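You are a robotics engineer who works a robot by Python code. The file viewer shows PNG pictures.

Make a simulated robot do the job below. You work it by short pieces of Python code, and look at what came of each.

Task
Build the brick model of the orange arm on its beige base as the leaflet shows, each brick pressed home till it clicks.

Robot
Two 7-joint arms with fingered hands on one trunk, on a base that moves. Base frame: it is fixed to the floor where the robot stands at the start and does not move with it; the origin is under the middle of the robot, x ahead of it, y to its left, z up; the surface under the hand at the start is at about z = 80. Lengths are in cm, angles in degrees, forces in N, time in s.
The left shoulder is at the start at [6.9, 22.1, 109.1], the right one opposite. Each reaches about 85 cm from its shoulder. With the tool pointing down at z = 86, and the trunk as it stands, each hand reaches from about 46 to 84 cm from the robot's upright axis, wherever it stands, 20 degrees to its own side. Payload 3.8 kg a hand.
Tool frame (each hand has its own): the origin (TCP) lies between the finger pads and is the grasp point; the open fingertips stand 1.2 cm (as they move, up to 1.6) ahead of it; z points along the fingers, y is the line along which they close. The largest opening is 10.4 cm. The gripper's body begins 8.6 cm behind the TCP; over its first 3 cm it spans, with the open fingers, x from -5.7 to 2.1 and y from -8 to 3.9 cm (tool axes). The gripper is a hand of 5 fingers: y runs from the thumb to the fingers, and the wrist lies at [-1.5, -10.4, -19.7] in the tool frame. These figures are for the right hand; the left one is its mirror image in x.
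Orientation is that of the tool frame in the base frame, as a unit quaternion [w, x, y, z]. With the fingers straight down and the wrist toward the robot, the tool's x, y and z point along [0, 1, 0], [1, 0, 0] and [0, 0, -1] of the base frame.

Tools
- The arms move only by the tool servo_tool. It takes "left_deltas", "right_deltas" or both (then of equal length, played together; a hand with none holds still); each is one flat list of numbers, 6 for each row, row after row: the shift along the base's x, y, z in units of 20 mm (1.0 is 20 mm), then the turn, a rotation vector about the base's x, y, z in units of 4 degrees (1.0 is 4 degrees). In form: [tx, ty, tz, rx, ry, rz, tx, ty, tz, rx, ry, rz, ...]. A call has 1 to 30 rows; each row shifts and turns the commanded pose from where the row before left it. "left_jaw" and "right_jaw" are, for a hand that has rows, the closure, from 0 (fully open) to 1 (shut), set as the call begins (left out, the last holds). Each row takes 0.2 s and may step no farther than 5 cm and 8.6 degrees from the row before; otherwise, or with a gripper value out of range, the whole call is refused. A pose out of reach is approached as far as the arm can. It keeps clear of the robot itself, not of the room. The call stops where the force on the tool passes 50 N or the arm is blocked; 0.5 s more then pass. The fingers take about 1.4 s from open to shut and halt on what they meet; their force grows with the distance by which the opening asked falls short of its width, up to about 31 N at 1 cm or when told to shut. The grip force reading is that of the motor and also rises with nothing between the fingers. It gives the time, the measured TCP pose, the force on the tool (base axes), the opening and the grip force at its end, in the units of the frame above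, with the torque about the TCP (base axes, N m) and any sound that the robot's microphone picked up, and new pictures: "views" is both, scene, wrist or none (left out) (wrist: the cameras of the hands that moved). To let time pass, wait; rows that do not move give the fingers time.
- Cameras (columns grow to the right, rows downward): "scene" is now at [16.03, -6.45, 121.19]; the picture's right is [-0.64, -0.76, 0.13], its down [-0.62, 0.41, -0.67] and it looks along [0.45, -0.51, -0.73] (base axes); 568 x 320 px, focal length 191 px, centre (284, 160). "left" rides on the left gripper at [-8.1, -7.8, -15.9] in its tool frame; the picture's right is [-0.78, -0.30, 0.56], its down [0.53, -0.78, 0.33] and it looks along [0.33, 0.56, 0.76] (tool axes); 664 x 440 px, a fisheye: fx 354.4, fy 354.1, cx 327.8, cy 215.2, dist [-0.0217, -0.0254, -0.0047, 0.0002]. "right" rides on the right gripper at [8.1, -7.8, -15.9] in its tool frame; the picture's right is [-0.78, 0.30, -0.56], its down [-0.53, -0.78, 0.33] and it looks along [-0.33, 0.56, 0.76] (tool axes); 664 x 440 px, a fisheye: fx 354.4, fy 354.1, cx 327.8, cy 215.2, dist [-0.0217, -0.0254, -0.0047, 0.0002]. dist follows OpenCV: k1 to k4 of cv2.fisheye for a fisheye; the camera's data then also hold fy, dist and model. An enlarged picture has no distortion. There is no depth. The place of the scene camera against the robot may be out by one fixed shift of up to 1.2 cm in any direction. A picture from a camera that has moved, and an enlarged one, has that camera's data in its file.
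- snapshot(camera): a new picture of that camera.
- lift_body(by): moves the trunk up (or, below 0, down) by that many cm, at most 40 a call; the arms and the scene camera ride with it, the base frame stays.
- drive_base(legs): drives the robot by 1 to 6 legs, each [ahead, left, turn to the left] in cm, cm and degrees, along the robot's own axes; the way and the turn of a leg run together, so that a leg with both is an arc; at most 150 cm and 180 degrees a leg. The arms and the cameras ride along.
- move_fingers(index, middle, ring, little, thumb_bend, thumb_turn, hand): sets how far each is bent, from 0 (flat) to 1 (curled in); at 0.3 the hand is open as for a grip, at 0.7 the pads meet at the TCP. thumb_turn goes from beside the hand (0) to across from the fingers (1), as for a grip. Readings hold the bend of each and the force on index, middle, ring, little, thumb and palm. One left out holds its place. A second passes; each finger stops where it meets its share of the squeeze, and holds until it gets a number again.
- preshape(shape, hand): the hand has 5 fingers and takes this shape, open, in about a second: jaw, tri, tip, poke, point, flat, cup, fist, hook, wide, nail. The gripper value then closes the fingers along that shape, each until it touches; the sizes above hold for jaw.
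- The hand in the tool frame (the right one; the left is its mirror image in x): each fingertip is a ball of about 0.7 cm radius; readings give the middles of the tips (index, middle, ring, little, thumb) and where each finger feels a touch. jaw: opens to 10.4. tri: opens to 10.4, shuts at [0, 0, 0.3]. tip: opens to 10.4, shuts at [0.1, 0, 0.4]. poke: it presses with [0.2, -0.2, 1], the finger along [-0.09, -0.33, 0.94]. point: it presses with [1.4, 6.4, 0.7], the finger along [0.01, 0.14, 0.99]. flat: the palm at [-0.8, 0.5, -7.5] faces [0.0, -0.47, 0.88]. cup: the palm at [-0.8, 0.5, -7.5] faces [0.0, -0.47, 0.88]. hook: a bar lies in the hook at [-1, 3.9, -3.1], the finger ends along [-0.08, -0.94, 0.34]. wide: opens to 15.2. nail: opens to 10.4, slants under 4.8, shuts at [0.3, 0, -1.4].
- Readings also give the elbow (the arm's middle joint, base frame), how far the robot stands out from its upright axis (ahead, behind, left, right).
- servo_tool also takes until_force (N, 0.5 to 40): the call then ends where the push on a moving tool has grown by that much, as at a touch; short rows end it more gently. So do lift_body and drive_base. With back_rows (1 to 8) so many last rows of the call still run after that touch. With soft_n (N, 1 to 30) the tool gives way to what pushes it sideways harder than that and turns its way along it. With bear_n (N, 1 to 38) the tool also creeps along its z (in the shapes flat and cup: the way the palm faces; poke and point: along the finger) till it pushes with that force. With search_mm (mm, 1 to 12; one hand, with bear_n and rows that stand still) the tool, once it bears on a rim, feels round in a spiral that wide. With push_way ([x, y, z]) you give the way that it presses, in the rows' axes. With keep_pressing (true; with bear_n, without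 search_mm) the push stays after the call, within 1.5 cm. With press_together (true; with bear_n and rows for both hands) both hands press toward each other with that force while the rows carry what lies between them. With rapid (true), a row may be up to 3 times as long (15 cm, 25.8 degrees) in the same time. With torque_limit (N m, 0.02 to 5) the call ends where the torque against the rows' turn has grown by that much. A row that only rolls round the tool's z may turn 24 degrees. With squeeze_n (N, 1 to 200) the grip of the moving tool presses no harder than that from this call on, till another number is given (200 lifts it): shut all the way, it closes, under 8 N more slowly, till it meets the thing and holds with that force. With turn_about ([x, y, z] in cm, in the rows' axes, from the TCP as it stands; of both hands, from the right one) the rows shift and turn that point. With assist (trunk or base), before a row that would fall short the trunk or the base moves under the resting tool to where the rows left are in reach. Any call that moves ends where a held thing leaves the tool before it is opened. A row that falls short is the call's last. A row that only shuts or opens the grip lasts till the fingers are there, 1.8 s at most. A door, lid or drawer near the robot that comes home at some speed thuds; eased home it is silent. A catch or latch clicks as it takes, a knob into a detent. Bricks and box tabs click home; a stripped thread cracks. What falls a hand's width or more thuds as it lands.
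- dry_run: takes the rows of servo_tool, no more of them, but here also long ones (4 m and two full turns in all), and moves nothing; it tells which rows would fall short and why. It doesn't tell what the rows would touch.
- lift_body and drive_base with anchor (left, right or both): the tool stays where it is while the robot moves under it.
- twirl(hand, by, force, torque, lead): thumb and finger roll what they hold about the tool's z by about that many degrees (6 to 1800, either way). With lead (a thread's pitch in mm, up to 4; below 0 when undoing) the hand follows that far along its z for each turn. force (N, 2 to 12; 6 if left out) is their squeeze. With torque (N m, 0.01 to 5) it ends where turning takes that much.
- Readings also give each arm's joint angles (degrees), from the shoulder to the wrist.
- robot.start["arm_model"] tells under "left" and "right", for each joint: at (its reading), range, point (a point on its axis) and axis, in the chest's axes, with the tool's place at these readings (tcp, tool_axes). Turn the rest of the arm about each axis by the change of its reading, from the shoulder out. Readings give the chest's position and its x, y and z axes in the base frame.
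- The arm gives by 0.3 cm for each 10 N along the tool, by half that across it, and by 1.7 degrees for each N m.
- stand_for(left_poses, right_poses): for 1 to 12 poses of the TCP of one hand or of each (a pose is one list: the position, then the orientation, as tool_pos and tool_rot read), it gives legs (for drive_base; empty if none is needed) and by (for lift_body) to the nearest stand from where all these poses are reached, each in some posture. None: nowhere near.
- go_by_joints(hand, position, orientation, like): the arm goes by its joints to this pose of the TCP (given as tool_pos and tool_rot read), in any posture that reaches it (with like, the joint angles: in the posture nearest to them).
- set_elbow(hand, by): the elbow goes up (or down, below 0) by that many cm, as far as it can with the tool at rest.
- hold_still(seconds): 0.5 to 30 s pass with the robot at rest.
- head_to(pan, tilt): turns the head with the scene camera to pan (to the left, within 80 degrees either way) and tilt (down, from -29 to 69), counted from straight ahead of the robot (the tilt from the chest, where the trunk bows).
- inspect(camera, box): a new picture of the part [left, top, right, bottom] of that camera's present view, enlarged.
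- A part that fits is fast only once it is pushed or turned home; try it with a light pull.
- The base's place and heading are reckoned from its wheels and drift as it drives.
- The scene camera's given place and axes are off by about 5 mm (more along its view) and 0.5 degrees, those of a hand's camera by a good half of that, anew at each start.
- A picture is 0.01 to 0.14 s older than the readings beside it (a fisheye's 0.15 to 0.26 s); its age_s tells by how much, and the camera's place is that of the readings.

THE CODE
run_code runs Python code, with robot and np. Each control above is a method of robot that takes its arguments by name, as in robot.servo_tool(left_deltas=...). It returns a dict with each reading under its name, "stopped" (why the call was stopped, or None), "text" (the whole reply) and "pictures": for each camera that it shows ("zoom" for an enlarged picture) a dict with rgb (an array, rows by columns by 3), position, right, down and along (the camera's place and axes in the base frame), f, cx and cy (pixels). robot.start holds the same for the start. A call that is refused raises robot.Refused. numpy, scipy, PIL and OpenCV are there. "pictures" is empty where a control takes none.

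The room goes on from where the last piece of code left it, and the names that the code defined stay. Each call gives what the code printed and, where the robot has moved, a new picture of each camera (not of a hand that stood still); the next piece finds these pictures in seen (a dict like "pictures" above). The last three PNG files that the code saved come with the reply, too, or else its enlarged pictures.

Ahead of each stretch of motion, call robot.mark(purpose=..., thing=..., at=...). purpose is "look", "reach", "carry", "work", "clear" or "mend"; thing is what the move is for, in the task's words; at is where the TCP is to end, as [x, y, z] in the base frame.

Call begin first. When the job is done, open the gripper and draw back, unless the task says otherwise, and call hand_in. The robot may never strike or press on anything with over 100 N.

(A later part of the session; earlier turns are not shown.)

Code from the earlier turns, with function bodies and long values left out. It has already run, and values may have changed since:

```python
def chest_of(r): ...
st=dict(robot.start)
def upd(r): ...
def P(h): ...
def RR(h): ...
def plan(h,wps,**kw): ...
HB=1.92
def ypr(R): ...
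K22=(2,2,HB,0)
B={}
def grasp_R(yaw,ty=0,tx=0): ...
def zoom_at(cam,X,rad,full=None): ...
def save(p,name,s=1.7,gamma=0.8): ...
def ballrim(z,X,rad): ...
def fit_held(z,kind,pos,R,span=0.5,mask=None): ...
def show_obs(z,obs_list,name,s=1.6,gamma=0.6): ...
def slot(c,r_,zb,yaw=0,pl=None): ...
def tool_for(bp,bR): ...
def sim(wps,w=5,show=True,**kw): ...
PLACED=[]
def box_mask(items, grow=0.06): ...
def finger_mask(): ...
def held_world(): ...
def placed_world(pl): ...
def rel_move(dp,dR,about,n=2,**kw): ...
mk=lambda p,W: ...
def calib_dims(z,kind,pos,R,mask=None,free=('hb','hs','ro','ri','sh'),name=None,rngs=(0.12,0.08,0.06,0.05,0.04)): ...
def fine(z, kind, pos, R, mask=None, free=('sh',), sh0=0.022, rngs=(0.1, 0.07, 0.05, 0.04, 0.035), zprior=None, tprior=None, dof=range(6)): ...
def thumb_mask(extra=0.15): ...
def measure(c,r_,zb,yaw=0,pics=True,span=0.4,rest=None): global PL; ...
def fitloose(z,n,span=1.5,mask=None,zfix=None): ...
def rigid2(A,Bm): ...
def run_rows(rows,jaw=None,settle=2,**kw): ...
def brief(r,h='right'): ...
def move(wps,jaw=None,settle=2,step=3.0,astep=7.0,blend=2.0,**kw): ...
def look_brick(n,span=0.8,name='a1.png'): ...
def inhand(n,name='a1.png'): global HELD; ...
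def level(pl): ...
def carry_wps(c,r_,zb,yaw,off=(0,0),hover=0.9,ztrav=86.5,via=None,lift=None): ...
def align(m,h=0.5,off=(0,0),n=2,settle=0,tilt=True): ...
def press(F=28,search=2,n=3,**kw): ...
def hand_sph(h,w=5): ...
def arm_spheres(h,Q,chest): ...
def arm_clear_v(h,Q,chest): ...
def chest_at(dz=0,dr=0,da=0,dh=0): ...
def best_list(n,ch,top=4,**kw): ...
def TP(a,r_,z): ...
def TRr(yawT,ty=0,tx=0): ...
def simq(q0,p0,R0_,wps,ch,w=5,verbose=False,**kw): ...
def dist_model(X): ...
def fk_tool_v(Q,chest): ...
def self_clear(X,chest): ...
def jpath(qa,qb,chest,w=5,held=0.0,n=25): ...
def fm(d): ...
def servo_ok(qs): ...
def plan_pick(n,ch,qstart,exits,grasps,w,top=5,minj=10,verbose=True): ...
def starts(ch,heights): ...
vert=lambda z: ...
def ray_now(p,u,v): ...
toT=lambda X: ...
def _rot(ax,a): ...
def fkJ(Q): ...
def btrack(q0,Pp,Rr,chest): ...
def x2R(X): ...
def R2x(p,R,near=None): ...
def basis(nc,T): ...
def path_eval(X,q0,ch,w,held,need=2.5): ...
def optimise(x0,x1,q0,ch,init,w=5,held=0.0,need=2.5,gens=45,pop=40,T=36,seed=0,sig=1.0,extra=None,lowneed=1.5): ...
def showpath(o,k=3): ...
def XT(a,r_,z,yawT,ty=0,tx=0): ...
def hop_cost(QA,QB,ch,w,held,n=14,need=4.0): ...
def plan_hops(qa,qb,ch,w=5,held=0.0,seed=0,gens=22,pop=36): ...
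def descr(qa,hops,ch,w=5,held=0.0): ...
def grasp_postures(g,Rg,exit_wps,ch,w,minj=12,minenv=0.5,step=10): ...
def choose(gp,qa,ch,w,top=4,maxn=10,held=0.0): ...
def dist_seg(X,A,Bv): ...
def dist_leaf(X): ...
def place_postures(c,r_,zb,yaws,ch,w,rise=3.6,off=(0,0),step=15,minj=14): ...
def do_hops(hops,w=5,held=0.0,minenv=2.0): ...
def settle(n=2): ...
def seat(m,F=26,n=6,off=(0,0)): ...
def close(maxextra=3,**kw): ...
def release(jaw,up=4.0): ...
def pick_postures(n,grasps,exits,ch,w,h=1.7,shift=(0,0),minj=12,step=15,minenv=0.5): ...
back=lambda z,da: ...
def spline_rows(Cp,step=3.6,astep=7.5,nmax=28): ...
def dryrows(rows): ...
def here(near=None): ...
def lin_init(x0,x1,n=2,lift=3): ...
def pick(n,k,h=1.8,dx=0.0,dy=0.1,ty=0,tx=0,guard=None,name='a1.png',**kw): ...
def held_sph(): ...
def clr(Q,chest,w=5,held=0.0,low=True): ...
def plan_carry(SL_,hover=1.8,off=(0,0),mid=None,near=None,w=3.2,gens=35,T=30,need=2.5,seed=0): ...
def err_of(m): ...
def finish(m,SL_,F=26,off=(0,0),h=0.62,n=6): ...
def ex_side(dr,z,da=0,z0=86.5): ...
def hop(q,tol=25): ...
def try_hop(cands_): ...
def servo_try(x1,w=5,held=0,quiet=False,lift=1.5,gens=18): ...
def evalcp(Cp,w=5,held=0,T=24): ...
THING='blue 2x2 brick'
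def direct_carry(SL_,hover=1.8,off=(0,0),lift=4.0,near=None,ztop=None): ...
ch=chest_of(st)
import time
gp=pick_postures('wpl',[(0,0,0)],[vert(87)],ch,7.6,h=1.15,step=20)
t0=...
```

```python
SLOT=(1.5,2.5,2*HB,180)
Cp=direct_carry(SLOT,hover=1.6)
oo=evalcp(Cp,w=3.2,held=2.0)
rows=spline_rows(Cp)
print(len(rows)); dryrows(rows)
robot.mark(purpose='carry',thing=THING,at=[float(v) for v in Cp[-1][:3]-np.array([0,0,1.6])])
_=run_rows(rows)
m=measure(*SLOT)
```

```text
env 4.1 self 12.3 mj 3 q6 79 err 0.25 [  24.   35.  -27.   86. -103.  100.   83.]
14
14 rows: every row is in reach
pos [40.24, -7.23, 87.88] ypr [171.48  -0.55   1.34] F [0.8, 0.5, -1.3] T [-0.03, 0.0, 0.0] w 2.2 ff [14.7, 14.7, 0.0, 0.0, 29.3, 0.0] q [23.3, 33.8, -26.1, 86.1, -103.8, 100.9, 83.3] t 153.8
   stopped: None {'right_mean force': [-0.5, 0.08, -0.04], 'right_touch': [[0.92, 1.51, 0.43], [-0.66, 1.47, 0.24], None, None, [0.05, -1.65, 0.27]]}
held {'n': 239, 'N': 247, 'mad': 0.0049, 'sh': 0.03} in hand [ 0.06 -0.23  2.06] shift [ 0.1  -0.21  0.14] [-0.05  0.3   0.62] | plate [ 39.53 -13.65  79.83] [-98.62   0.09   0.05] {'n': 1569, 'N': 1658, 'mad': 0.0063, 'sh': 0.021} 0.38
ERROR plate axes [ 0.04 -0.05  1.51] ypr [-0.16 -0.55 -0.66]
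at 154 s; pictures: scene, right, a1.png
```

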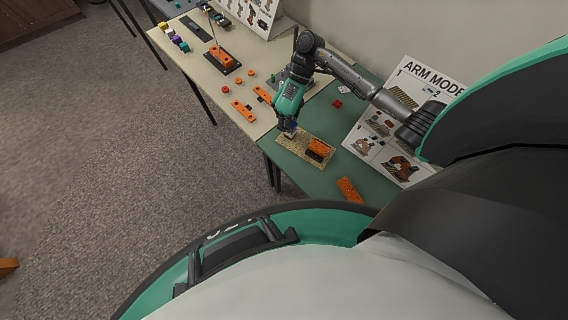

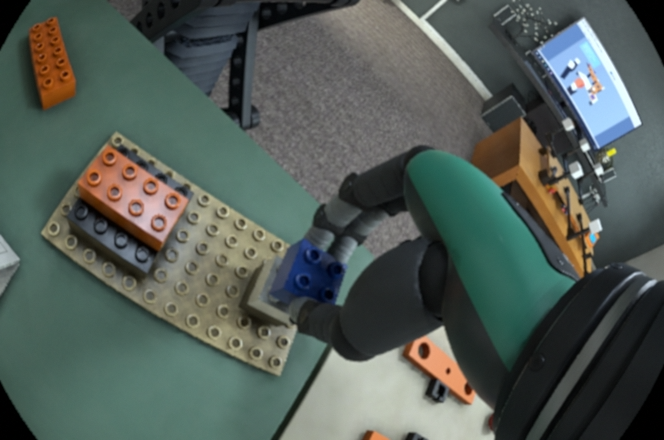

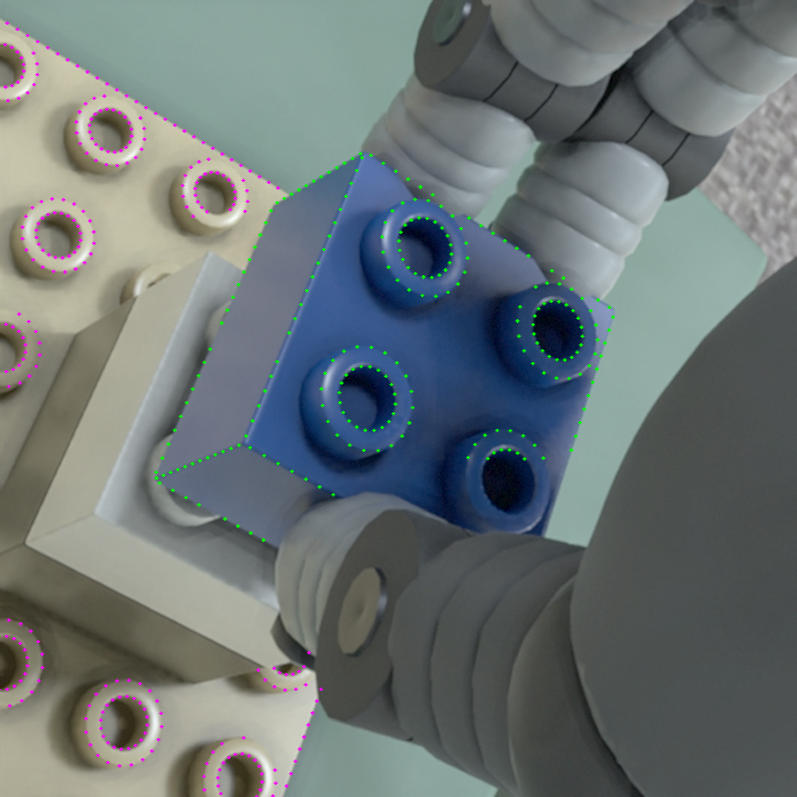

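```python
m,clicked=finish(m,SLOT)
print(clicked)
```

```text
pos [40.15, -7.17, 86.88] ypr [171.4    0.22   0.8 ] F [0.1, 0.1, 0.8] T [0.01, -0.02, 0.05] w 2.2 ff [14.8, 14.6, 0.1, 0.0, 29.4, 0.0] q [22.6, 33.8, -26.6, 86.0, -104.8, 99.4, 82.5] t 154.7
   stopped: None {'right_mean force': [0.12, -0.38, -0.17], 'right_touch': [[0.87, 1.52, 0.41], [-0.72, 1.53, 0.27], None, None, [0.05, -1.67, 0.28]]}
held {'n': 246, 'N': 256, 'mad': 0.005, 'sh': 0.027} in hand [ 0.28 -0.25  1.83] shift [ 0.22 -0.03 -0.22] [ 0.18 -0.06 -0.05] | plate [ 39.46 -13.81  80.03] [-98.54   0.09  -0.05] {'n': 1615, 'N': 1719, 'mad': 0.0063, 'sh': 0.02} 0.34
ERROR plate axes [ 0.02 -0.05  0.53] ypr [-0.14  0.05  0.25]
pos [40.22, -7.2, 86.82] ypr [171.4    0.22   0.8 ] F [0.2, 0.5, -0.4] T [-0.02, 0.0, -0.01] w 2.2 ff [14.8, 14.5, 0.0, 0.0, 29.4, 0.0] q [22.8, 33.7, -26.7, 85.5, -104.9, 99.3, 82.2] t 155.2
   stopped: None {'right_touch': [[0.87, 1.54, 0.41], [-0.66, 1.46, 0.23], None, None, [0.07, -1.68, 0.27]]}
pos [40.26, -7.15, 86.14] ypr [171.4    0.2    0.47] F [-0.4, -2.9, 24.1] T [-0.08, -0.04, 0.06] w 2.23 ff [16.6, 17.0, 0.1, 0.1, 33.7, 0.0] q [23.0, 33.4, -27.1, 84.2, -105.1, 98.4, 81.1] t 156.7
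   stopped: None {'right_mean force': [-0.35, -1.93, 16.14], 'right_touch': [[0.93, 1.51, 0.39], [-0.68, 1.52, 0.33], None, None, [0.07, -1.67, 0.24]], 'heard': 'click'}
held {'n': 243, 'N': 249, 'mad': 0.0046, 'sh': 0.03} in hand [ 0.23 -0.28  1.71] shift [-0.05 -0.02 -0.13] [-0.01  0.48  0.09] | plate [ 39.53 -13.75  79.94] [-98.67   0.05  -0.04] {'n': 1592, 'N': 1684, 'mad': 0.0064, 'sh': 0.02} 0.36
ERROR plate axes [-0.    0.    0.01] ypr [-0.02 -0.07  0.13]
True
at 157 s; pictures: scene, right, a1.png
```

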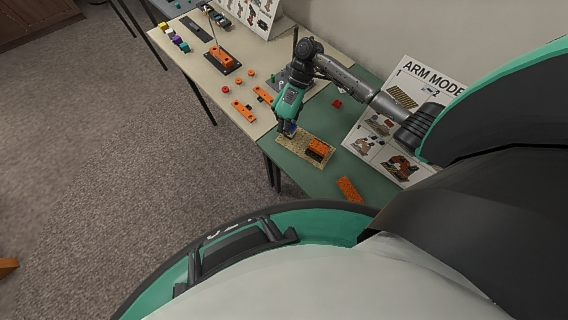

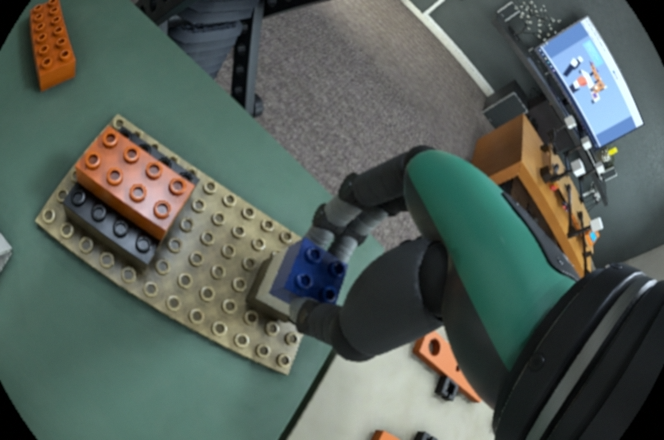

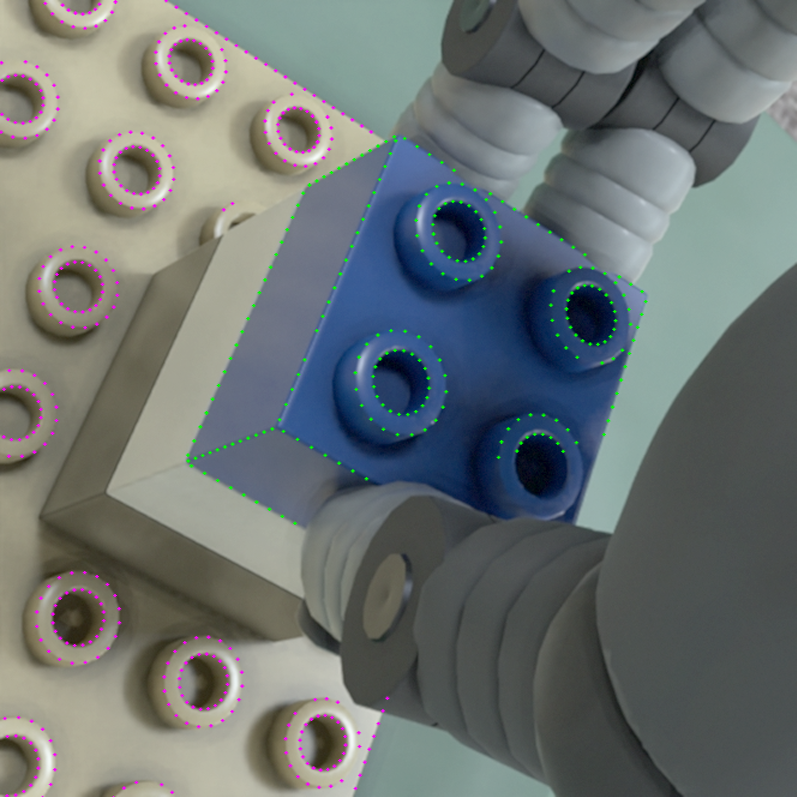

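```python
PLACED.append((K22,1.5,2.5,2*HB,180))
_=release(0.24,up=3.5)
print(here(),st['right_joint angles'])
b=B['wpl']
def direct(x1,lift=2.0,ztop=None,x0=None):
    x0=here() if x0 is None else x0
    zt=ztop if ztop else max(x0[2],x1[2])+lift
    b1=x0+(x1-x0)*0.25; b1[2]=zt
    b2=x0+(x1-x0)*0.6; b2[2]=zt
    c=x0+(x1-x0)*0.97; c[2]=x1[2]+min(2.5,max(zt-x1[2],0.5))
    return np.array([x0,b1,b2,c,x1])
x1=np.array([b['pos'][0],b['pos'][1],84.5,b['yaw']+360,0,0])
Cp=direct(x1,lift=1.0)
oo=evalcp(Cp,w=7.6); showpath(oo,2)
```

```text
pos [40.25, -7.2, 89.32] ypr [171.49   0.15   0.88] F [-1.3, 0.6, -0.1] T [-0.03, -0.01, -0.02] w 8.03 ff [0.0, 0.0, 0.1, 0.0, 0.1, 0.0] q [23.5, 35.2, -26.0, 89.1, -102.8, 101.2, 85.4] t 158.2
   stopped: None {}
[ 40.25  -7.2   89.32 171.49   0.88   0.15] [23.5, 35.2, -26.0, 89.1, -102.8, 101.2, 85.4]
env 3.6 self 18.8 mj 5 q6 79 err 0.33 [  65.   51.  -95.   63. -128.   79.  -54.]
    [11.5  6.4 89.3] [191.   1.   0.] [  24.   35.  -26.   88. -103.  101.   85.] env 8.8 low 2.7
    [15.4  6.5 89.8] [209.   1.   0.] [ 35.  39. -38.  78. -98. 106.  67.] env 8.3 low 1.8
    [19.   6.6 90. ] [224.   1.   0.] [ 46.  41. -52.  71. -95. 109.  50.] env 8.2 low 2.7
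    [22.3  6.7 90.1] [239.   1.   0.] [ 55.  42. -66.  66. -94. 110.  34.] env 7.6 low 5.9
    [25.4  6.7 90. ] [253.   0.   0.] [ 61.  42. -75.  62. -96. 110.  19.] env 6.8 low 6.4
    [28.4  6.8 89.8] [266.   0.   0.] [  64.   42.  -80.   61. -102.  110.    4.] env 6.0 low 6.1
    [31.3  6.9 89.4] [279.   0.   0.] [  65.   43.  -83.   61. -108.  108.   -9.] env 5.4 low 5.7
    [34.3  7.  88.8] [292.   0.   0.] [  66.   45.  -87.   62. -113.  103.  -21.] env 5.1 low 5.2
    [37.   7.  88.1] [304.   0.   0.] [  67.   47.  -89.   64. -118.   98.  -32.] env 5.0 low 4.5
    [39.5  7.1 87.3] [314.   0.   0.] [  67.   49.  -92.   65. -122.   92.  -41.] env 4.5 low 3.7
    [41.4  7.1 86.3] [323.   0.   0.] [  66.   51.  -93.   65. -126.   86.  -48.] env 4.1 low 2.7
    [42.7  7.2 85.1] [329.   0.   0.] [  65.   51.  -94.   64. -127.   81.  -53.] env 3.8 low 1.5
    [43.   7.2 84.5] [330.   0.   0.] [  65.   51.  -95.   63. -128.   79.  -54.] env 3.6 low 0.9
at 158 s; pictures: scene, right
```

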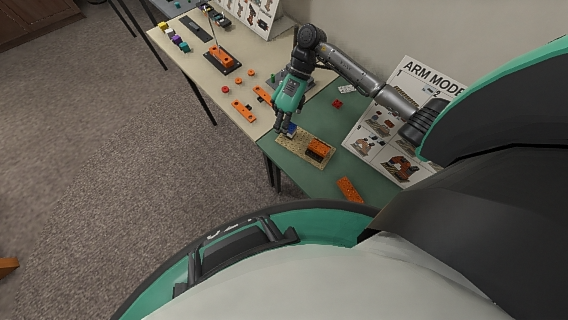

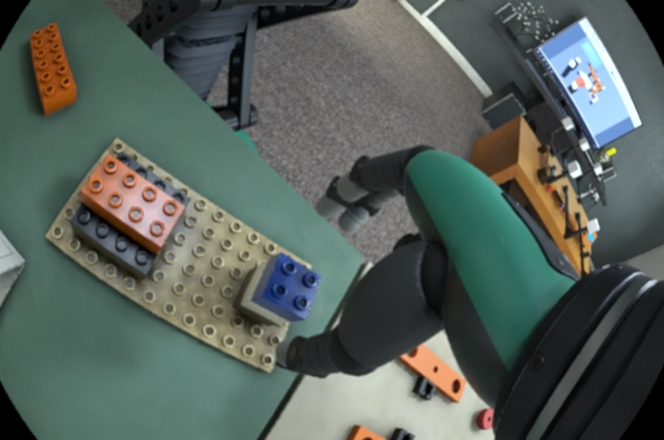

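```python
rows=spline_rows(Cp); print(len(rows)); dryrows(rows)
print(robot.start['arm_model']['right'] if len(str(robot.start['arm_model']['right']))<1500 else [ (j['range']) for j in robot.start['arm_model']['right']['joints']])
```

```text
21
21 rows: every row is in reach
{'at': [69.78, 131.19, -33.43, 121.36, 121.46, -66.63, 5.1], 'range': [[-66.0, 170.0], [-23.0, 147.0], [-147.0, 147.0], [2.0, 144.0], [-164.0, 164.0], [-115.0, 115.0], [-172.0, 172.0]], 'point': [[3.97, -15.2, 0.02], [3.97, -22.1, 0.02], [-1.44, -28.69, 2.02], [-12.08, -45.14, 8.56], [-3.15, -46.75, 14.62], [16.92, -44.92, 24.16], [21.07, -44.92, 20.55]], 'axis': [[0.0, -1.0, 0.0001], [-0.3454, -0.0001, -0.9384], [-0.6181, -0.7524, 0.2276], [-0.399, 0.5497, 0.7339], [0.9, 0.0818, 0.4281], [0.0587, -0.996, 0.0669], [0.7534, 0.0003, -0.6575]], 'slides': [False, False, False, False, False, False, False], 'tcp': [31.21, -43.42, 7.01], 'tool_axes': [[-0.0003, 1.0, 0.0001], [0.9785, 0.0002, 0.206], [0.206, 0.0001, -0.9785]]}
at 158 s; pictures: scene
```

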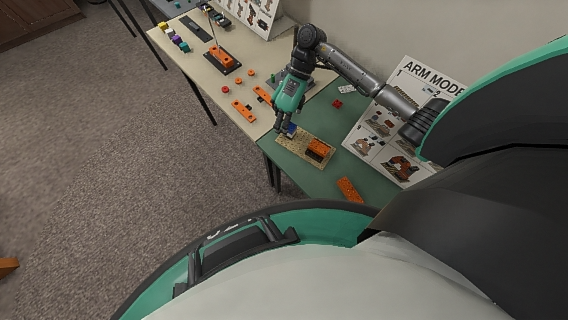

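```python
THING='white 2x4 plate'
robot.mark(purpose='reach',thing=THING,at=[float(b['pos'][0]),float(b['pos'][1]),81.2])
_=run_rows(rows)
_=look_brick('wpl')
print(B['wpl'], st['right_fingertips'])
```

```text
pos [69.56, -18.87, 84.59] ypr [-49.25   0.08  -0.21] F [-0.2, 0.4, 0.7] T [-0.01, -0.02, 0.01] w 8.02 ff [0.1, 0.0, 0.0, 0.0, 0.0, 0.1] q [67.2, 51.7, -98.3, 63.3, -126.0, 78.2, -54.1] t 163.0
   stopped: None {'right_mean force': [0.65, -0.1, -0.19]}
wpl [ 69.65 -18.75  79.97] moved [0.07 0.19 0.03] yaw -49.9 was -49.74 {'n': 497, 'N': 505, 'mad': 0.0046, 'sh': 0.022, 's': 0.72}
{'kind': (4, 2, 0.64, 0), 'pos': array([ 69.65, -18.75,  79.97]), 'yaw': np.float64(-49.89713262117789)} [[0.85, 4.65, 0.35], [-0.86, 4.64, 0.43], [-2.45, -0.73, -5.51], [-3.54, -0.74, -6.2], [-0.01, -4.83, 0.34]]
at 163 s; pictures: scene, right, a1.png
```

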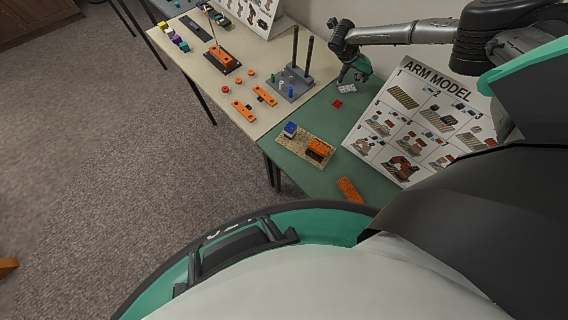

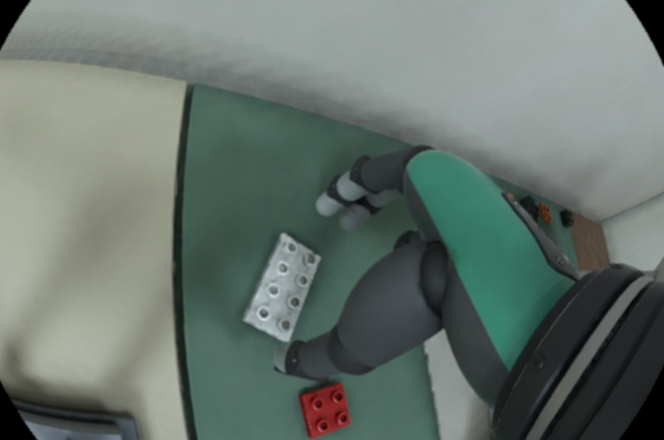

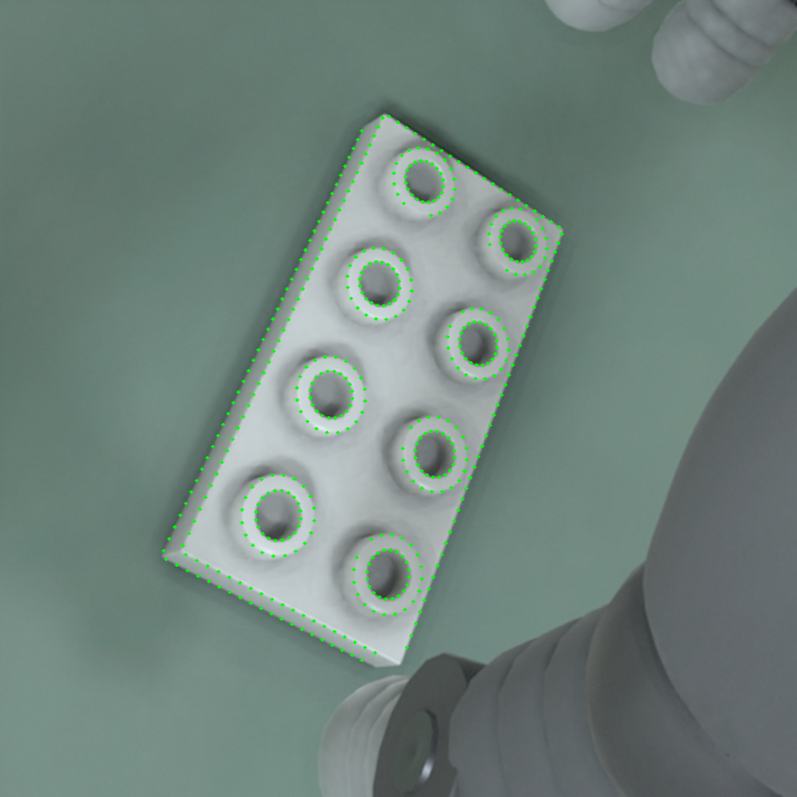

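```python
def flat_descend(n,k,ty=0,tx=0,dy=0.1,h0=1.55,yaw_add=0):
    b=B[n]; Rg=grasp_R(b['yaw']+90*k,ty,tx)
    g=np.array([b['pos'][0],b['pos'][1],80.0+h0])+Rg[:,1]*dy*np.array([1,1,0])
    p0=P('right')
    wps=[(g+np.array([0,0,min(1.5,(p0[2]-g[2])*0.5)]),Rg),(g,Rg)]
    return g,Rg,wps
g,Rg,wps=flat_descend('wpl',0)
print(g,ypr(Rg),ypr(RR('right')))
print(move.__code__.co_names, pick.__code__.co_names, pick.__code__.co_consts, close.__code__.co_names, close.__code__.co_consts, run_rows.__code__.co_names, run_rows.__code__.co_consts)
import dis
dis.dis(pick)
```

```text
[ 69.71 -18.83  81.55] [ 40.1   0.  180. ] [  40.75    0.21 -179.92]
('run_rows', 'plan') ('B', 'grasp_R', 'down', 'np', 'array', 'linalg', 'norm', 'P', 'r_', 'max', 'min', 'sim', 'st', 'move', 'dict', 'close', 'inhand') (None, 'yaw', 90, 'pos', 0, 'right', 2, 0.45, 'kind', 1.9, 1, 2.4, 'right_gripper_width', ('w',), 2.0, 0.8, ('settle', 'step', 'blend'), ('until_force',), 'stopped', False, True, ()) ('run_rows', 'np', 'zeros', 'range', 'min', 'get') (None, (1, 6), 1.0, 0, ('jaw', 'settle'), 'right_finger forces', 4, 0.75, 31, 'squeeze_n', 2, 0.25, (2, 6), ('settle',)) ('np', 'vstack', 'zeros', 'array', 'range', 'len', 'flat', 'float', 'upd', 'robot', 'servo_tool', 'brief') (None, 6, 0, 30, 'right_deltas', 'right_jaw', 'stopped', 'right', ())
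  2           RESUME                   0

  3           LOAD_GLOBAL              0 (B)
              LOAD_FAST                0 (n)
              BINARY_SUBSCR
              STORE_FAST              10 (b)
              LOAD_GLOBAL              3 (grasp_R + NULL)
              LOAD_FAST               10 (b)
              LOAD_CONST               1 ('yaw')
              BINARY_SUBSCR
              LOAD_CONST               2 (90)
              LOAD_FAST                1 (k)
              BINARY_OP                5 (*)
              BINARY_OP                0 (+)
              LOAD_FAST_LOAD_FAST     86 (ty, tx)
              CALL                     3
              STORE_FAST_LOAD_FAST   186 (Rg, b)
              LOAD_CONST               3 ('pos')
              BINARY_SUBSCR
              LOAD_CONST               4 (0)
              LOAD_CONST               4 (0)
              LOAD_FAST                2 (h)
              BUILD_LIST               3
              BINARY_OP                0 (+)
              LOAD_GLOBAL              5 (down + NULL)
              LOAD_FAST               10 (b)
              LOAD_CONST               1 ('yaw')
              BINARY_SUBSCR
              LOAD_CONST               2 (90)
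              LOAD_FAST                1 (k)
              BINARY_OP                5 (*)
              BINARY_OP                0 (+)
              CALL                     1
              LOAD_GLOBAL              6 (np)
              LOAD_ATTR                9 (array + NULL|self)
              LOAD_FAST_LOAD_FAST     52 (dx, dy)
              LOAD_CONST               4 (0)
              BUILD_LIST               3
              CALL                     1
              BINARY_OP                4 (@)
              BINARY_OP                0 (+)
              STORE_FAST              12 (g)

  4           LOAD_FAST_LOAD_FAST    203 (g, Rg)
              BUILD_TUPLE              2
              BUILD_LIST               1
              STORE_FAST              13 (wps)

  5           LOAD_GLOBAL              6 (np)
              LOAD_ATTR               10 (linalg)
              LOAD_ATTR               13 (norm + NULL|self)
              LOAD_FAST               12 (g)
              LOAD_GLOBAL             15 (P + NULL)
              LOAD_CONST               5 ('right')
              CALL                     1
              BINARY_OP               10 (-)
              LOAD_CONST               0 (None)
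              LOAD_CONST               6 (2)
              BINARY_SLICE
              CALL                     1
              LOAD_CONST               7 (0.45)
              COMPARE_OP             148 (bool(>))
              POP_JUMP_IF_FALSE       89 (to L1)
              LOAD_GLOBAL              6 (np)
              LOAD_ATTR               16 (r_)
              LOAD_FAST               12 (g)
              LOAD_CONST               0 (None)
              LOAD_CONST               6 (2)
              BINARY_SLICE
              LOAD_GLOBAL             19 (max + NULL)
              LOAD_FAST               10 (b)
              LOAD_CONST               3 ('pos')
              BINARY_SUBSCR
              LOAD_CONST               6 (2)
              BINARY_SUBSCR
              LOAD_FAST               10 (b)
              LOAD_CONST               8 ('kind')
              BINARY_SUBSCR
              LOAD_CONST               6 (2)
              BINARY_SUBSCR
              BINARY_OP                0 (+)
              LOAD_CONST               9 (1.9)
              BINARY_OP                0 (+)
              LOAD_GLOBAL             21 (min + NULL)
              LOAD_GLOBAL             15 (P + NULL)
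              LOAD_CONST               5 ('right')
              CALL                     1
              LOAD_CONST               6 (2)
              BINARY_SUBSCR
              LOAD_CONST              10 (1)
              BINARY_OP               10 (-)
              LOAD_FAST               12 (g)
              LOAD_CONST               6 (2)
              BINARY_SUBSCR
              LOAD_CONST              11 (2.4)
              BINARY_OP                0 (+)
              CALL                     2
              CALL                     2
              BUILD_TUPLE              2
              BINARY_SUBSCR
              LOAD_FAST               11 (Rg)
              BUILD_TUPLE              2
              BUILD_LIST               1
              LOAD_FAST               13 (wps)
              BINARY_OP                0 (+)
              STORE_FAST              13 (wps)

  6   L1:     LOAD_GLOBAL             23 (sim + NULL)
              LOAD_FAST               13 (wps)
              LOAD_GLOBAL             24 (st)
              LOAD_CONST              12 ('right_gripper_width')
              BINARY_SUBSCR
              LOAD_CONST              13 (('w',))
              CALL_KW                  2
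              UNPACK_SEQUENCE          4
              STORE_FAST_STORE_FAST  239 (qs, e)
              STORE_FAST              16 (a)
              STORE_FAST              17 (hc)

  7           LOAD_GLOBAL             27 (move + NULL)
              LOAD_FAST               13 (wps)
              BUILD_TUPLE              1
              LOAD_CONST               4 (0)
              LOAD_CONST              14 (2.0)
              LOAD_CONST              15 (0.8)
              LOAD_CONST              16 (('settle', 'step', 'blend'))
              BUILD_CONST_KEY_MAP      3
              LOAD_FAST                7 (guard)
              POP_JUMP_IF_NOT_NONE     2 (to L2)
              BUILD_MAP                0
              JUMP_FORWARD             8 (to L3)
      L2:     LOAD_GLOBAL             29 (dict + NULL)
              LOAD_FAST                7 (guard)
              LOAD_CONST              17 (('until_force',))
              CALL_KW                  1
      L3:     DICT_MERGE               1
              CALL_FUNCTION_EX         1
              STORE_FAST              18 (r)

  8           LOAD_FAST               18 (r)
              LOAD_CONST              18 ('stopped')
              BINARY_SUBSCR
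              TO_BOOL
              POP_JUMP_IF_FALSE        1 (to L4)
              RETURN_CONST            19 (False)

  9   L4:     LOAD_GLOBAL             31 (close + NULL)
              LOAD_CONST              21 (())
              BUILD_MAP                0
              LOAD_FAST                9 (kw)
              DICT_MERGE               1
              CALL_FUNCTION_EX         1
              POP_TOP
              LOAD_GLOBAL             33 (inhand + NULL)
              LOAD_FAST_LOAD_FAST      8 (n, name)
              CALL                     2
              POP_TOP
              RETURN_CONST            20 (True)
at 163 s; pictures: none, as the robot has not moved
```

```python
rows=plan('right',wps,step=1.5,blend=0.5)
rows=np.array(rows).reshape(-1,6)
extra=np.tile([0,0,-0.06,0,0,0],(6,1))
r=run_rows(np.vstack([rows,extra]),settle=0,until_force=2.5)
print(r['text'][:600])
print(st['right_fingertips'])
```

```text
pos [69.79, -18.95, 81.29] ypr [-49.87  -0.33   0.24] F [-0.6, -0.8, 2.0] T [-0.09, 0.02, -0.05] w 8.07 ff [0.0, 2.0, 0.0, 0.1, 0.1, 0.0] q [63.7, 47.0, -98.5, 55.4, -126.0, 74.0, -53.7] t 166.1
   stopped: stopped in row 9 (right hand): the force on the tool changed by as much as was asked; the commanded pose now lies on the row's line, as far along as the tool got {'right_touch': [None, [-1.18, 4.75, 1.29], None, None, None], 'stopped in row 9 (right hand)': "the force on the tool changed by as much as was asked; the commanded pose now lies on the row's line, as far along as the tool got"}
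time: 166.1
left_tool_pos: [34.72, 14.53, 129.82]
left_tool_rot: [0.0, 0.339, 0.941, 0.0]
left_ft_force: [0.7, 0.1, -0.1]
left_torque: [-0.02, 0.01, -0.05]
left_gripper_width: 10.35
left_grip_force: 0.2
left_shape: jaw
left_bend: [0.3, 0.3, 0.3, 0.3, 0.3, 0.97]
left_finger forces: [0.0, 0.0, 0.0, 0.0, 0.0, 0.0]
left_fingertips: [[-0.61, 5.79, 0.29], [1.09, 5.99, 0.32], [2.76, 5.97, -0.01], [4.32, 5.76, -1.94], [-0.03, -5.93, 0.22]]
left_joint angles: [81.9, 2.8, -43.5, 86.1, 33.5, -115.2, 48.9]
left_elbow: [3.27, 13.87, 127.33]
right_tool_pos: [69.79, -18.95, 81.29]
right_tool_rot: [0.002, 0.9
[[0.85, 4.65, 0.35], [-0.85, 4.6, 0.31], [-2.45, -0.73, -5.51], [-3.54, -0.74, -6.2], [0.0, -4.83, 0.39]]
at 166 s; pictures: scene, right
```

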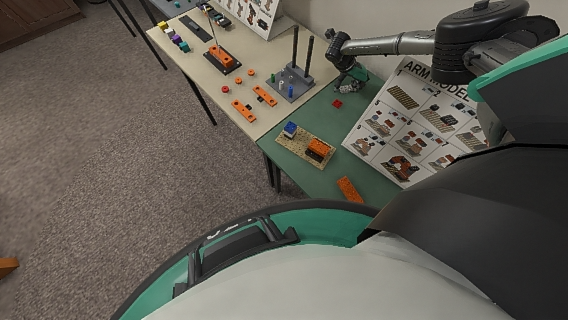

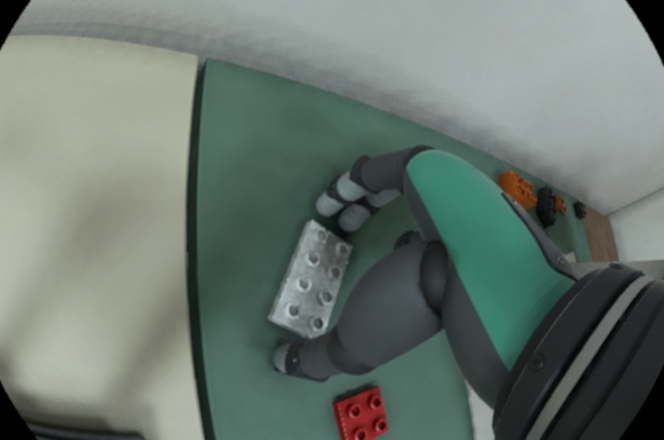

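```python
r=run_rows(np.array([[0,0,-0.05,0,0,0],[0,0,0,0,0,0]]),jaw=1.0,settle=0)
_=close()
_=inhand('wpl')
print(st['right_fingertips'],st['right_touch'])
```

```text
pos [69.81, -18.92, 81.26] ypr [-49.76  -0.23   0.28] F [-0.6, -0.7, 4.5] T [0.0, 0.03, -0.01] w 6.5 ff [0.1, 2.4, 0.1, 0.0, 2.1, 0.0] q [63.7, 47.0, -98.5, 55.4, -126.0, 73.8, -53.7] t 167.0
   stopped: None {'right_touch': [None, [-1.33, 3.84, 1.21], None, None, [0.4, -4.6, 1.07]]}
pos [69.81, -18.96, 81.19] ypr [-49.76  -0.52   0.42] F [-0.1, 0.3, 5.5] T [-0.05, -0.03, 0.05] w 5.9 ff [2.4, 4.2, 0.1, 0.0, 5.7, 0.1] q [63.7, 47.0, -98.5, 55.3, -126.1, 73.9, -53.7] t 167.8
   stopped: None {'right_mean force': [1.09, -0.92, 4.55], 'right_touch': [[0.87, 2.99, 0.58], [-0.97, 3.11, 0.9], None, None, [0.12, -3.58, 0.59]]}
pos [69.89, -18.89, 81.56] ypr [-50.12  -0.22   0.28] F [0.0, -1.3, 14.5] T [0.01, -0.05, -0.02] w 3.8 ff [21.3, 22.2, 0.1, 0.0, 87.4, 0.0] q [64.1, 47.3, -98.3, 55.6, -125.9, 74.2, -53.9] t 168.7
   stopped: None {'right_mean force': [-0.35, -0.79, 11.69], 'right_touch': [[1.12, 2.67, 1.11], [-0.81, 2.58, 0.98], None, None, [-0.29, -2.99, 1.12]]}
in hand [-0.13 -0.39  1.52] world [ 69.55 -18.68  80.03] [-50.6   -0.05  -0.39] {'n': 346, 'N': 393, 'mad': 0.0049, 'sh': 0.026} tips [[0.83, 2.55, 0.44], [-1.01, 2.71, 0.31], [-2.28, -0.56, -6.36], [-3.62, -0.72, -6.97], [-0.05, -2.75, 0.25]]
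[[0.83, 2.55, 0.44], [-1.01, 2.71, 0.31], [-2.28, -0.56, -6.36], [-3.62, -0.72, -6.97], [-0.05, -2.75, 0.25]] [[1.12, 2.67, 1.11], [-0.81, 2.58, 0.98], None, None, [-0.29, -2.99, 1.12]]
at 169 s; pictures: scene, right, a1.png
```

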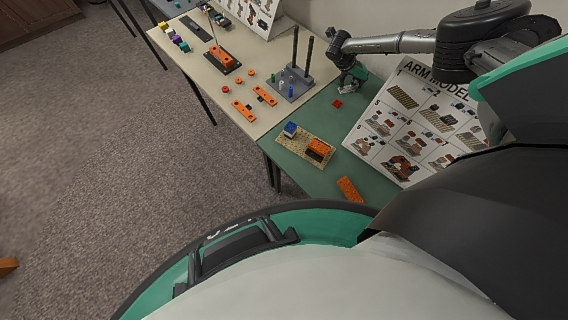

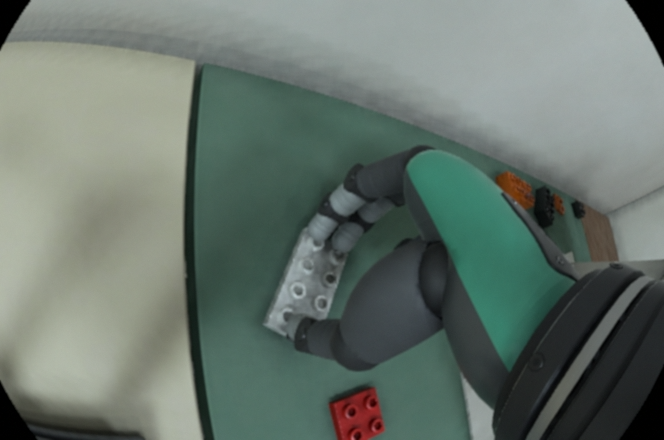

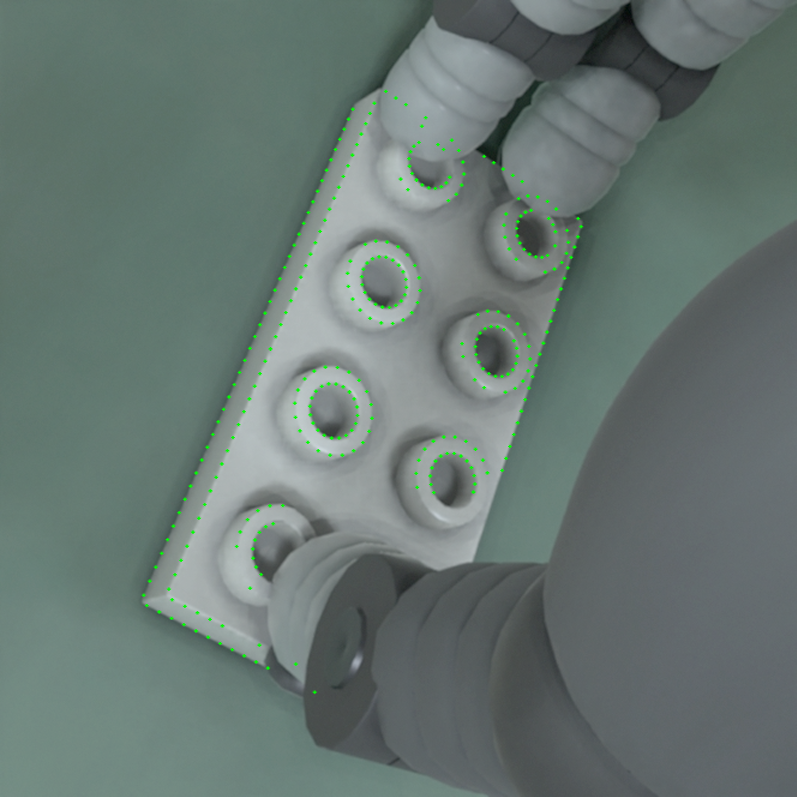

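```python
robot.mark(purpose='carry',thing=THING,at=[float(v) for v in slot(8.5,2.5,2*HB+1.5,0)[0]])
r=run_rows(np.array([[0,0,0.15,0,0,0],[0,0,0.3,0,0,0],[0,0,0.4,0,0,0]]),jaw=1.0,settle=2,squeeze_n=14)
_=inhand('wpl')
print(st['right_fingertips'],st['right_touch'])
```

```text
pos [69.76, -18.8, 82.64] ypr [-49.87  -0.25   0.03] F [0.5, 0.1, -0.1] T [0.01, 0.0, -0.01] w 3.83 ff [12.8, 15.4, 0.0, 0.0, 33.3, 0.0] q [65.2, 49.0, -98.3, 58.8, -126.1, 76.0, -53.6] t 170.1
   stopped: None {'right_mean force': [-0.12, -0.09, 0.14], 'right_touch': [[1.13, 2.69, 1.07], [-0.71, 2.63, 1.14], None, None, [-0.11, -3.02, 1.12]]}
in hand [-0.17 -0.52  1.89] world [ 69.3  -18.52  80.74] [-49.91  -2.78  -0.21] {'n': 348, 'N': 400, 'mad': 0.0035, 'sh': 0.025} tips [[0.83, 2.55, 0.44], [-0.87, 2.73, 0.43], [-2.47, -0.42, -6.47], [-3.65, -0.53, -7.06], [0.04, -2.86, 0.3]]
[[0.83, 2.55, 0.44], [-0.87, 2.73, 0.43], [-2.47, -0.42, -6.47], [-3.65, -0.53, -7.06], [0.04, -2.86, 0.3]] [[1.13, 2.69, 1.07], [-0.71, 2.63, 1.14], None, None, [-0.11, -3.02, 1.12]]
at 170 s; pictures: scene, right, a1.png
```

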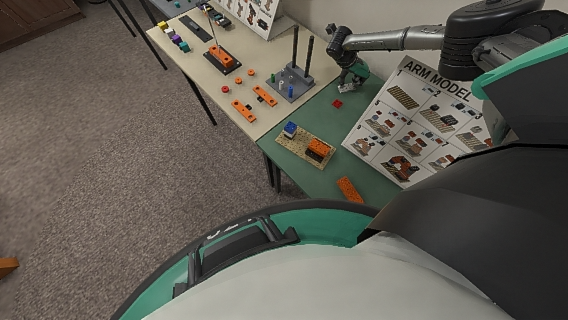

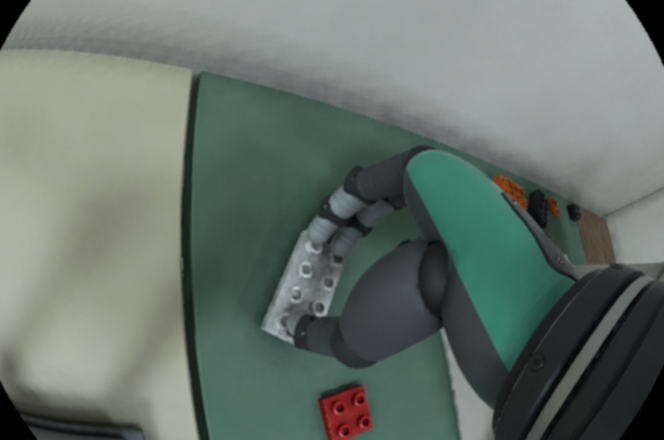

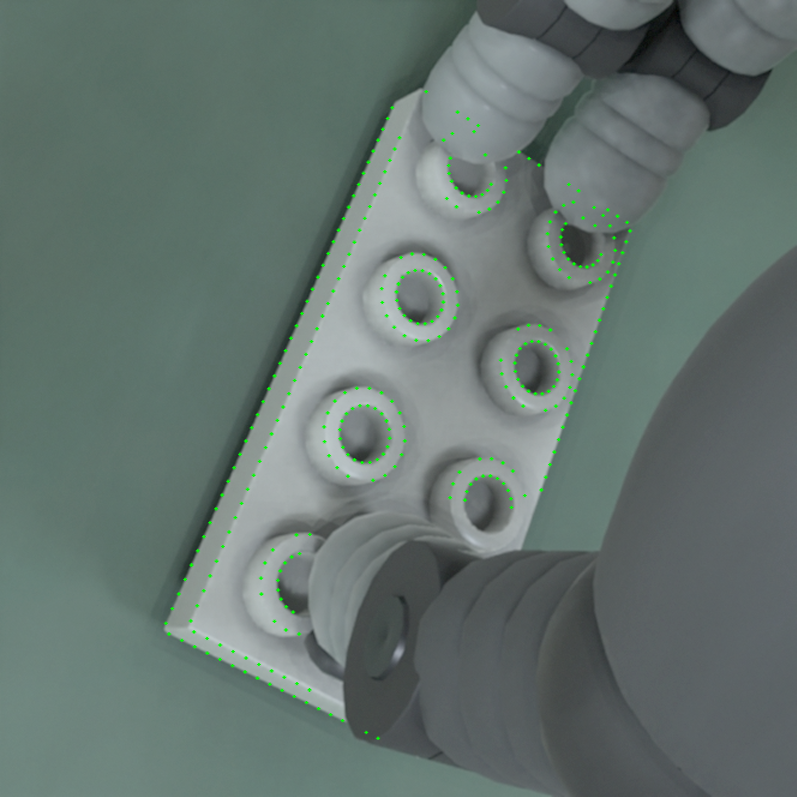

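```python
_=upd(robot.hold_still(seconds=1.5)); brief(st)
_=inhand('wpl')
print(st['right_fingertips'],st['right_touch'])
z=zoom_at('right',P('right')+RR('right')@np.array([0,2.8,1.1]),2.2); save(z,'a2.png',s=1.3)
z=zoom_at('right',P('right')+RR('right')@np.array([0,-3,1.1]),2.2); save(z,'a3.png',s=1.3)
```

```text
pos [69.74, -18.8, 82.64] ypr [-49.87  -0.19   0.18] F [0.0, -0.2, 0.5] T [-0.03, -0.02, -0.03] w 3.83 ff [12.5, 14.7, 0.0, 0.1, 31.9, 0.1] q [65.2, 49.0, -98.3, 58.8, -126.1, 76.0, -53.6] t 171.6
   stopped: None {'stopped in leg 1': "the robot was blocked (the scanner: something stands in the base's way); the commanded pose is now the measured one", 'right_mean force': [0.11, -0.12, 0.03], 'right_touch': [[1.18, 2.7, 1.07], [-0.83, 2.62, 1.23], None, None, [-0.14, -3.02, 1.06]], 'stopped in row 8 (right hand)': "the force on the tool changed by as much as was asked; the commanded pose now lies on the row's line, as far along as the tool got", 'heard': 'click', 'the right tool went since the first touch': [-0.03, 0.13, -0.12], 'stopped in row 9 (right hand)': "the force on the tool changed by as much as was asked; the commanded pose now lies on the row's line, as far along as the tool got"}
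in hand [-0.18 -0.51  1.89] world [ 69.28 -18.53  80.75] [-50.21  -2.7   -0.26] {'n': 347, 'N': 401, 'mad': 0.0035, 'sh': 0.024} tips [[0.83, 2.55, 0.44], [-0.87, 2.73, 0.43], [-2.47, -0.42, -6.47], [-3.65, -0.53, -7.06], [0.04, -2.86, 0.3]]
[[0.83, 2.55, 0.44], [-0.87, 2.73, 0.43], [-2.47, -0.42, -6.47], [-3.65, -0.53, -7.06], [0.04, -2.86, 0.3]] [[1.18, 2.7, 1.07], [-0.83, 2.62, 1.23], None, None, [-0.14, -3.02, 1.06]]
at 172 s; pictures: scene, a1.png, a2.png, a3.png
```

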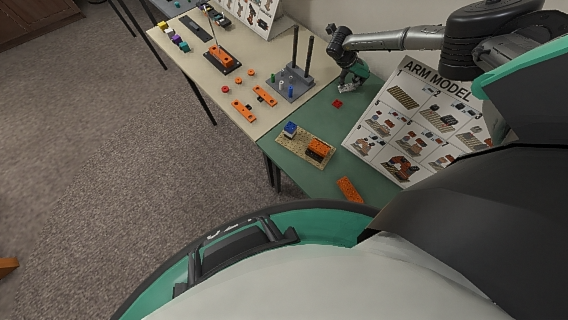

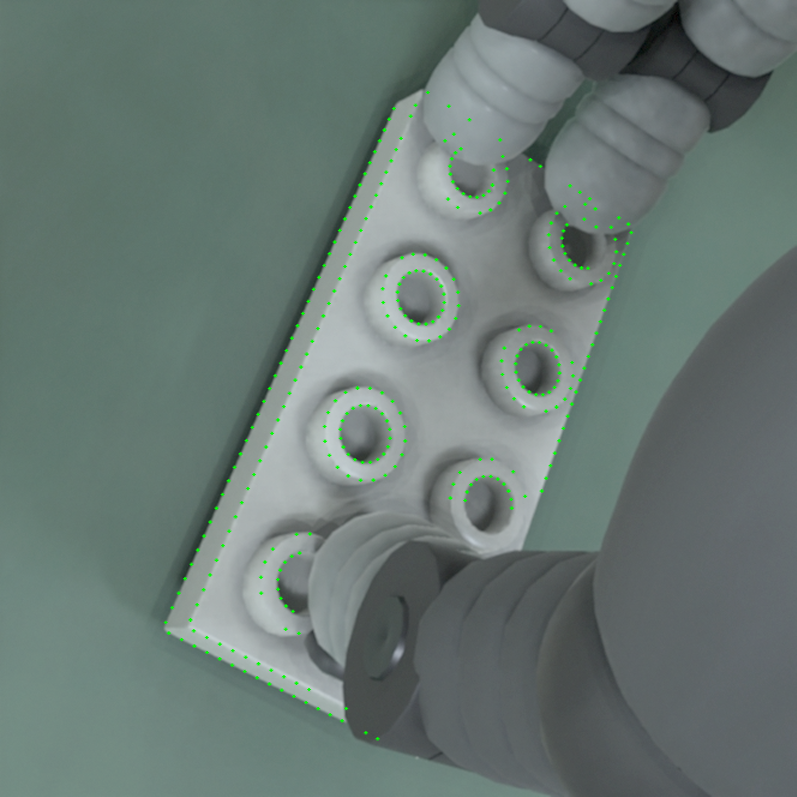

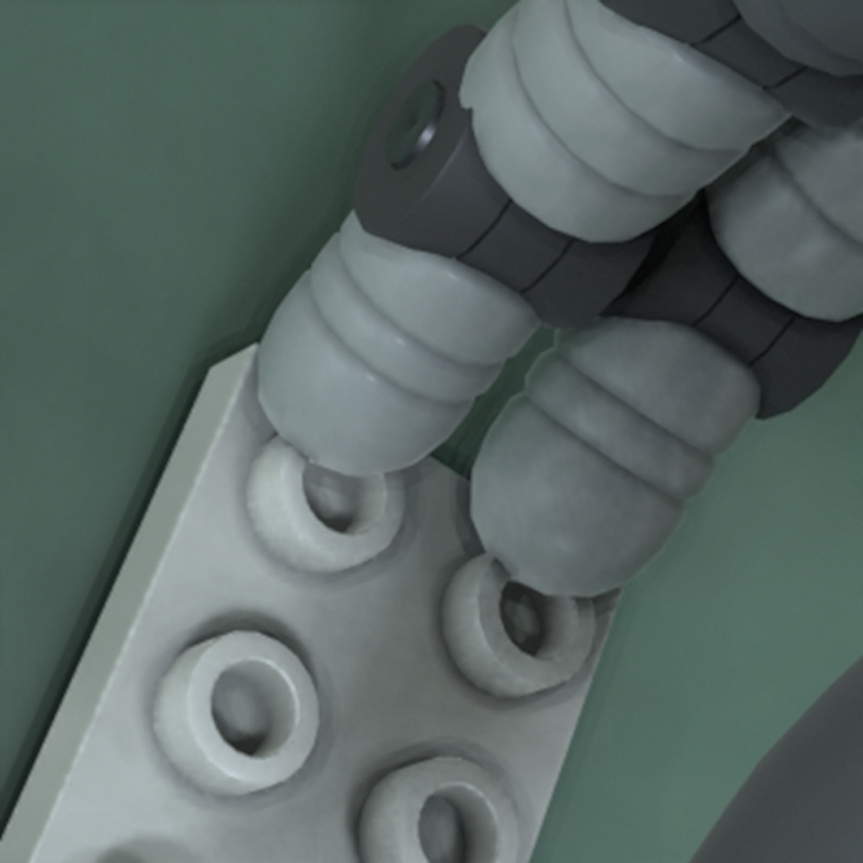

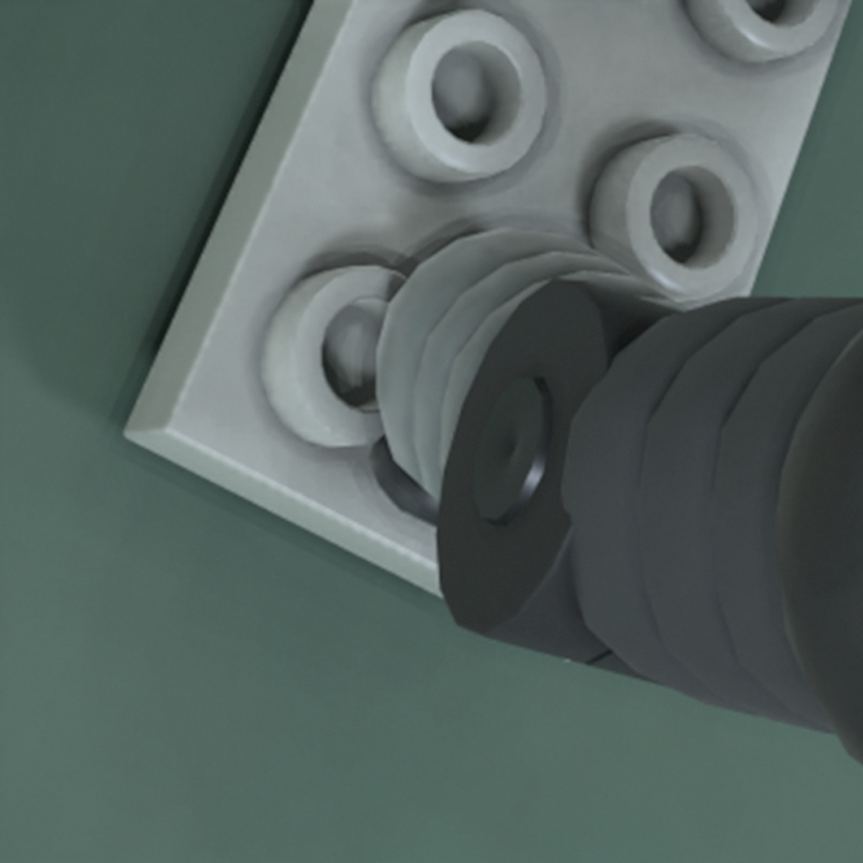

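```python
SLOT=(8.5,2.5,2*HB,0)
Cp=direct_carry(SLOT,hover=1.5,lift=3.0)
oo=evalcp(Cp,w=6.4,held=2.0); showpath(oo,2)
rows=spline_rows(Cp); print(len(rows)); dryrows(rows)
```

```text
env 1.2 self 19.9 mj 11 q6 76 err 0.08 [  63.   56.  -95.  110. -101.  100.   27.]
    [43.2  7.  82.6] [-30.   0.  -0.] [  65.   49.  -98.   59. -126.   76.  -53.] env 3.3 low -1.8
    [42.3  7.3 84.8] [-31.   0.  -0.] [  67.   52.  -98.   65. -126.   80.  -51.] env 3.3 low 0.3
    [40.2  8.1 86.6] [-35.   0.   0.] [  68.   55.  -97.   73. -125.   85.  -46.] env 3.5 low 2.1
    [37.3  9.2 88. ] [-40.   0.   0.] [  69.   57.  -96.   80. -123.   91.  -38.] env 4.2 low 3.5
    [33.9 10.5 89. ] [-45.   0.   1.] [  69.   58.  -96.   87. -120.   96.  -29.] env 3.6 low 4.5
    [30.6 11.8 89.6] [-51.   0.   1.] [  69.   59.  -96.   93. -116.  100.  -20.] env 2.8 low 5.2
    [27.2 13.1 90. ] [-57.   0.   1.] [  69.   60.  -96.   98. -112.  102.  -10.] env 1.6 low 5.6
    [24.  14.3 90.1] [-62.   0.   2.] [  69.   59.  -96.  102. -108.  103.   -1.] env 1.5 low 5.7
    [20.9 15.5 90.1] [-67.   0.   2.] [  68.   59.  -96.  105. -105.  104.    8.] env 2.5 low 4.6
    [18.  16.6 89.9] [-72.   0.   2.] [  66.   58.  -95.  108. -102.  103.   17.] env 4.5 low 3.2
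    [15.8 17.5 89.4] [-76.   0.   2.] [  65.   58.  -95.  110. -101.  102.   23.] env 6.3 low 2.7
    [14.5 17.9 88.5] [-78.   0.   2.] [  63.   57.  -95.  110. -100.  101.   27.] env 7.1 low 1.7
    [14.3 18.  87.8] [-78.   0.   3.] [  63.   56.  -95.  110. -101.  100.   27.] env 6.9 low 1.0
12
12 rows: every row is in reach
at 172 s; pictures: scene
```

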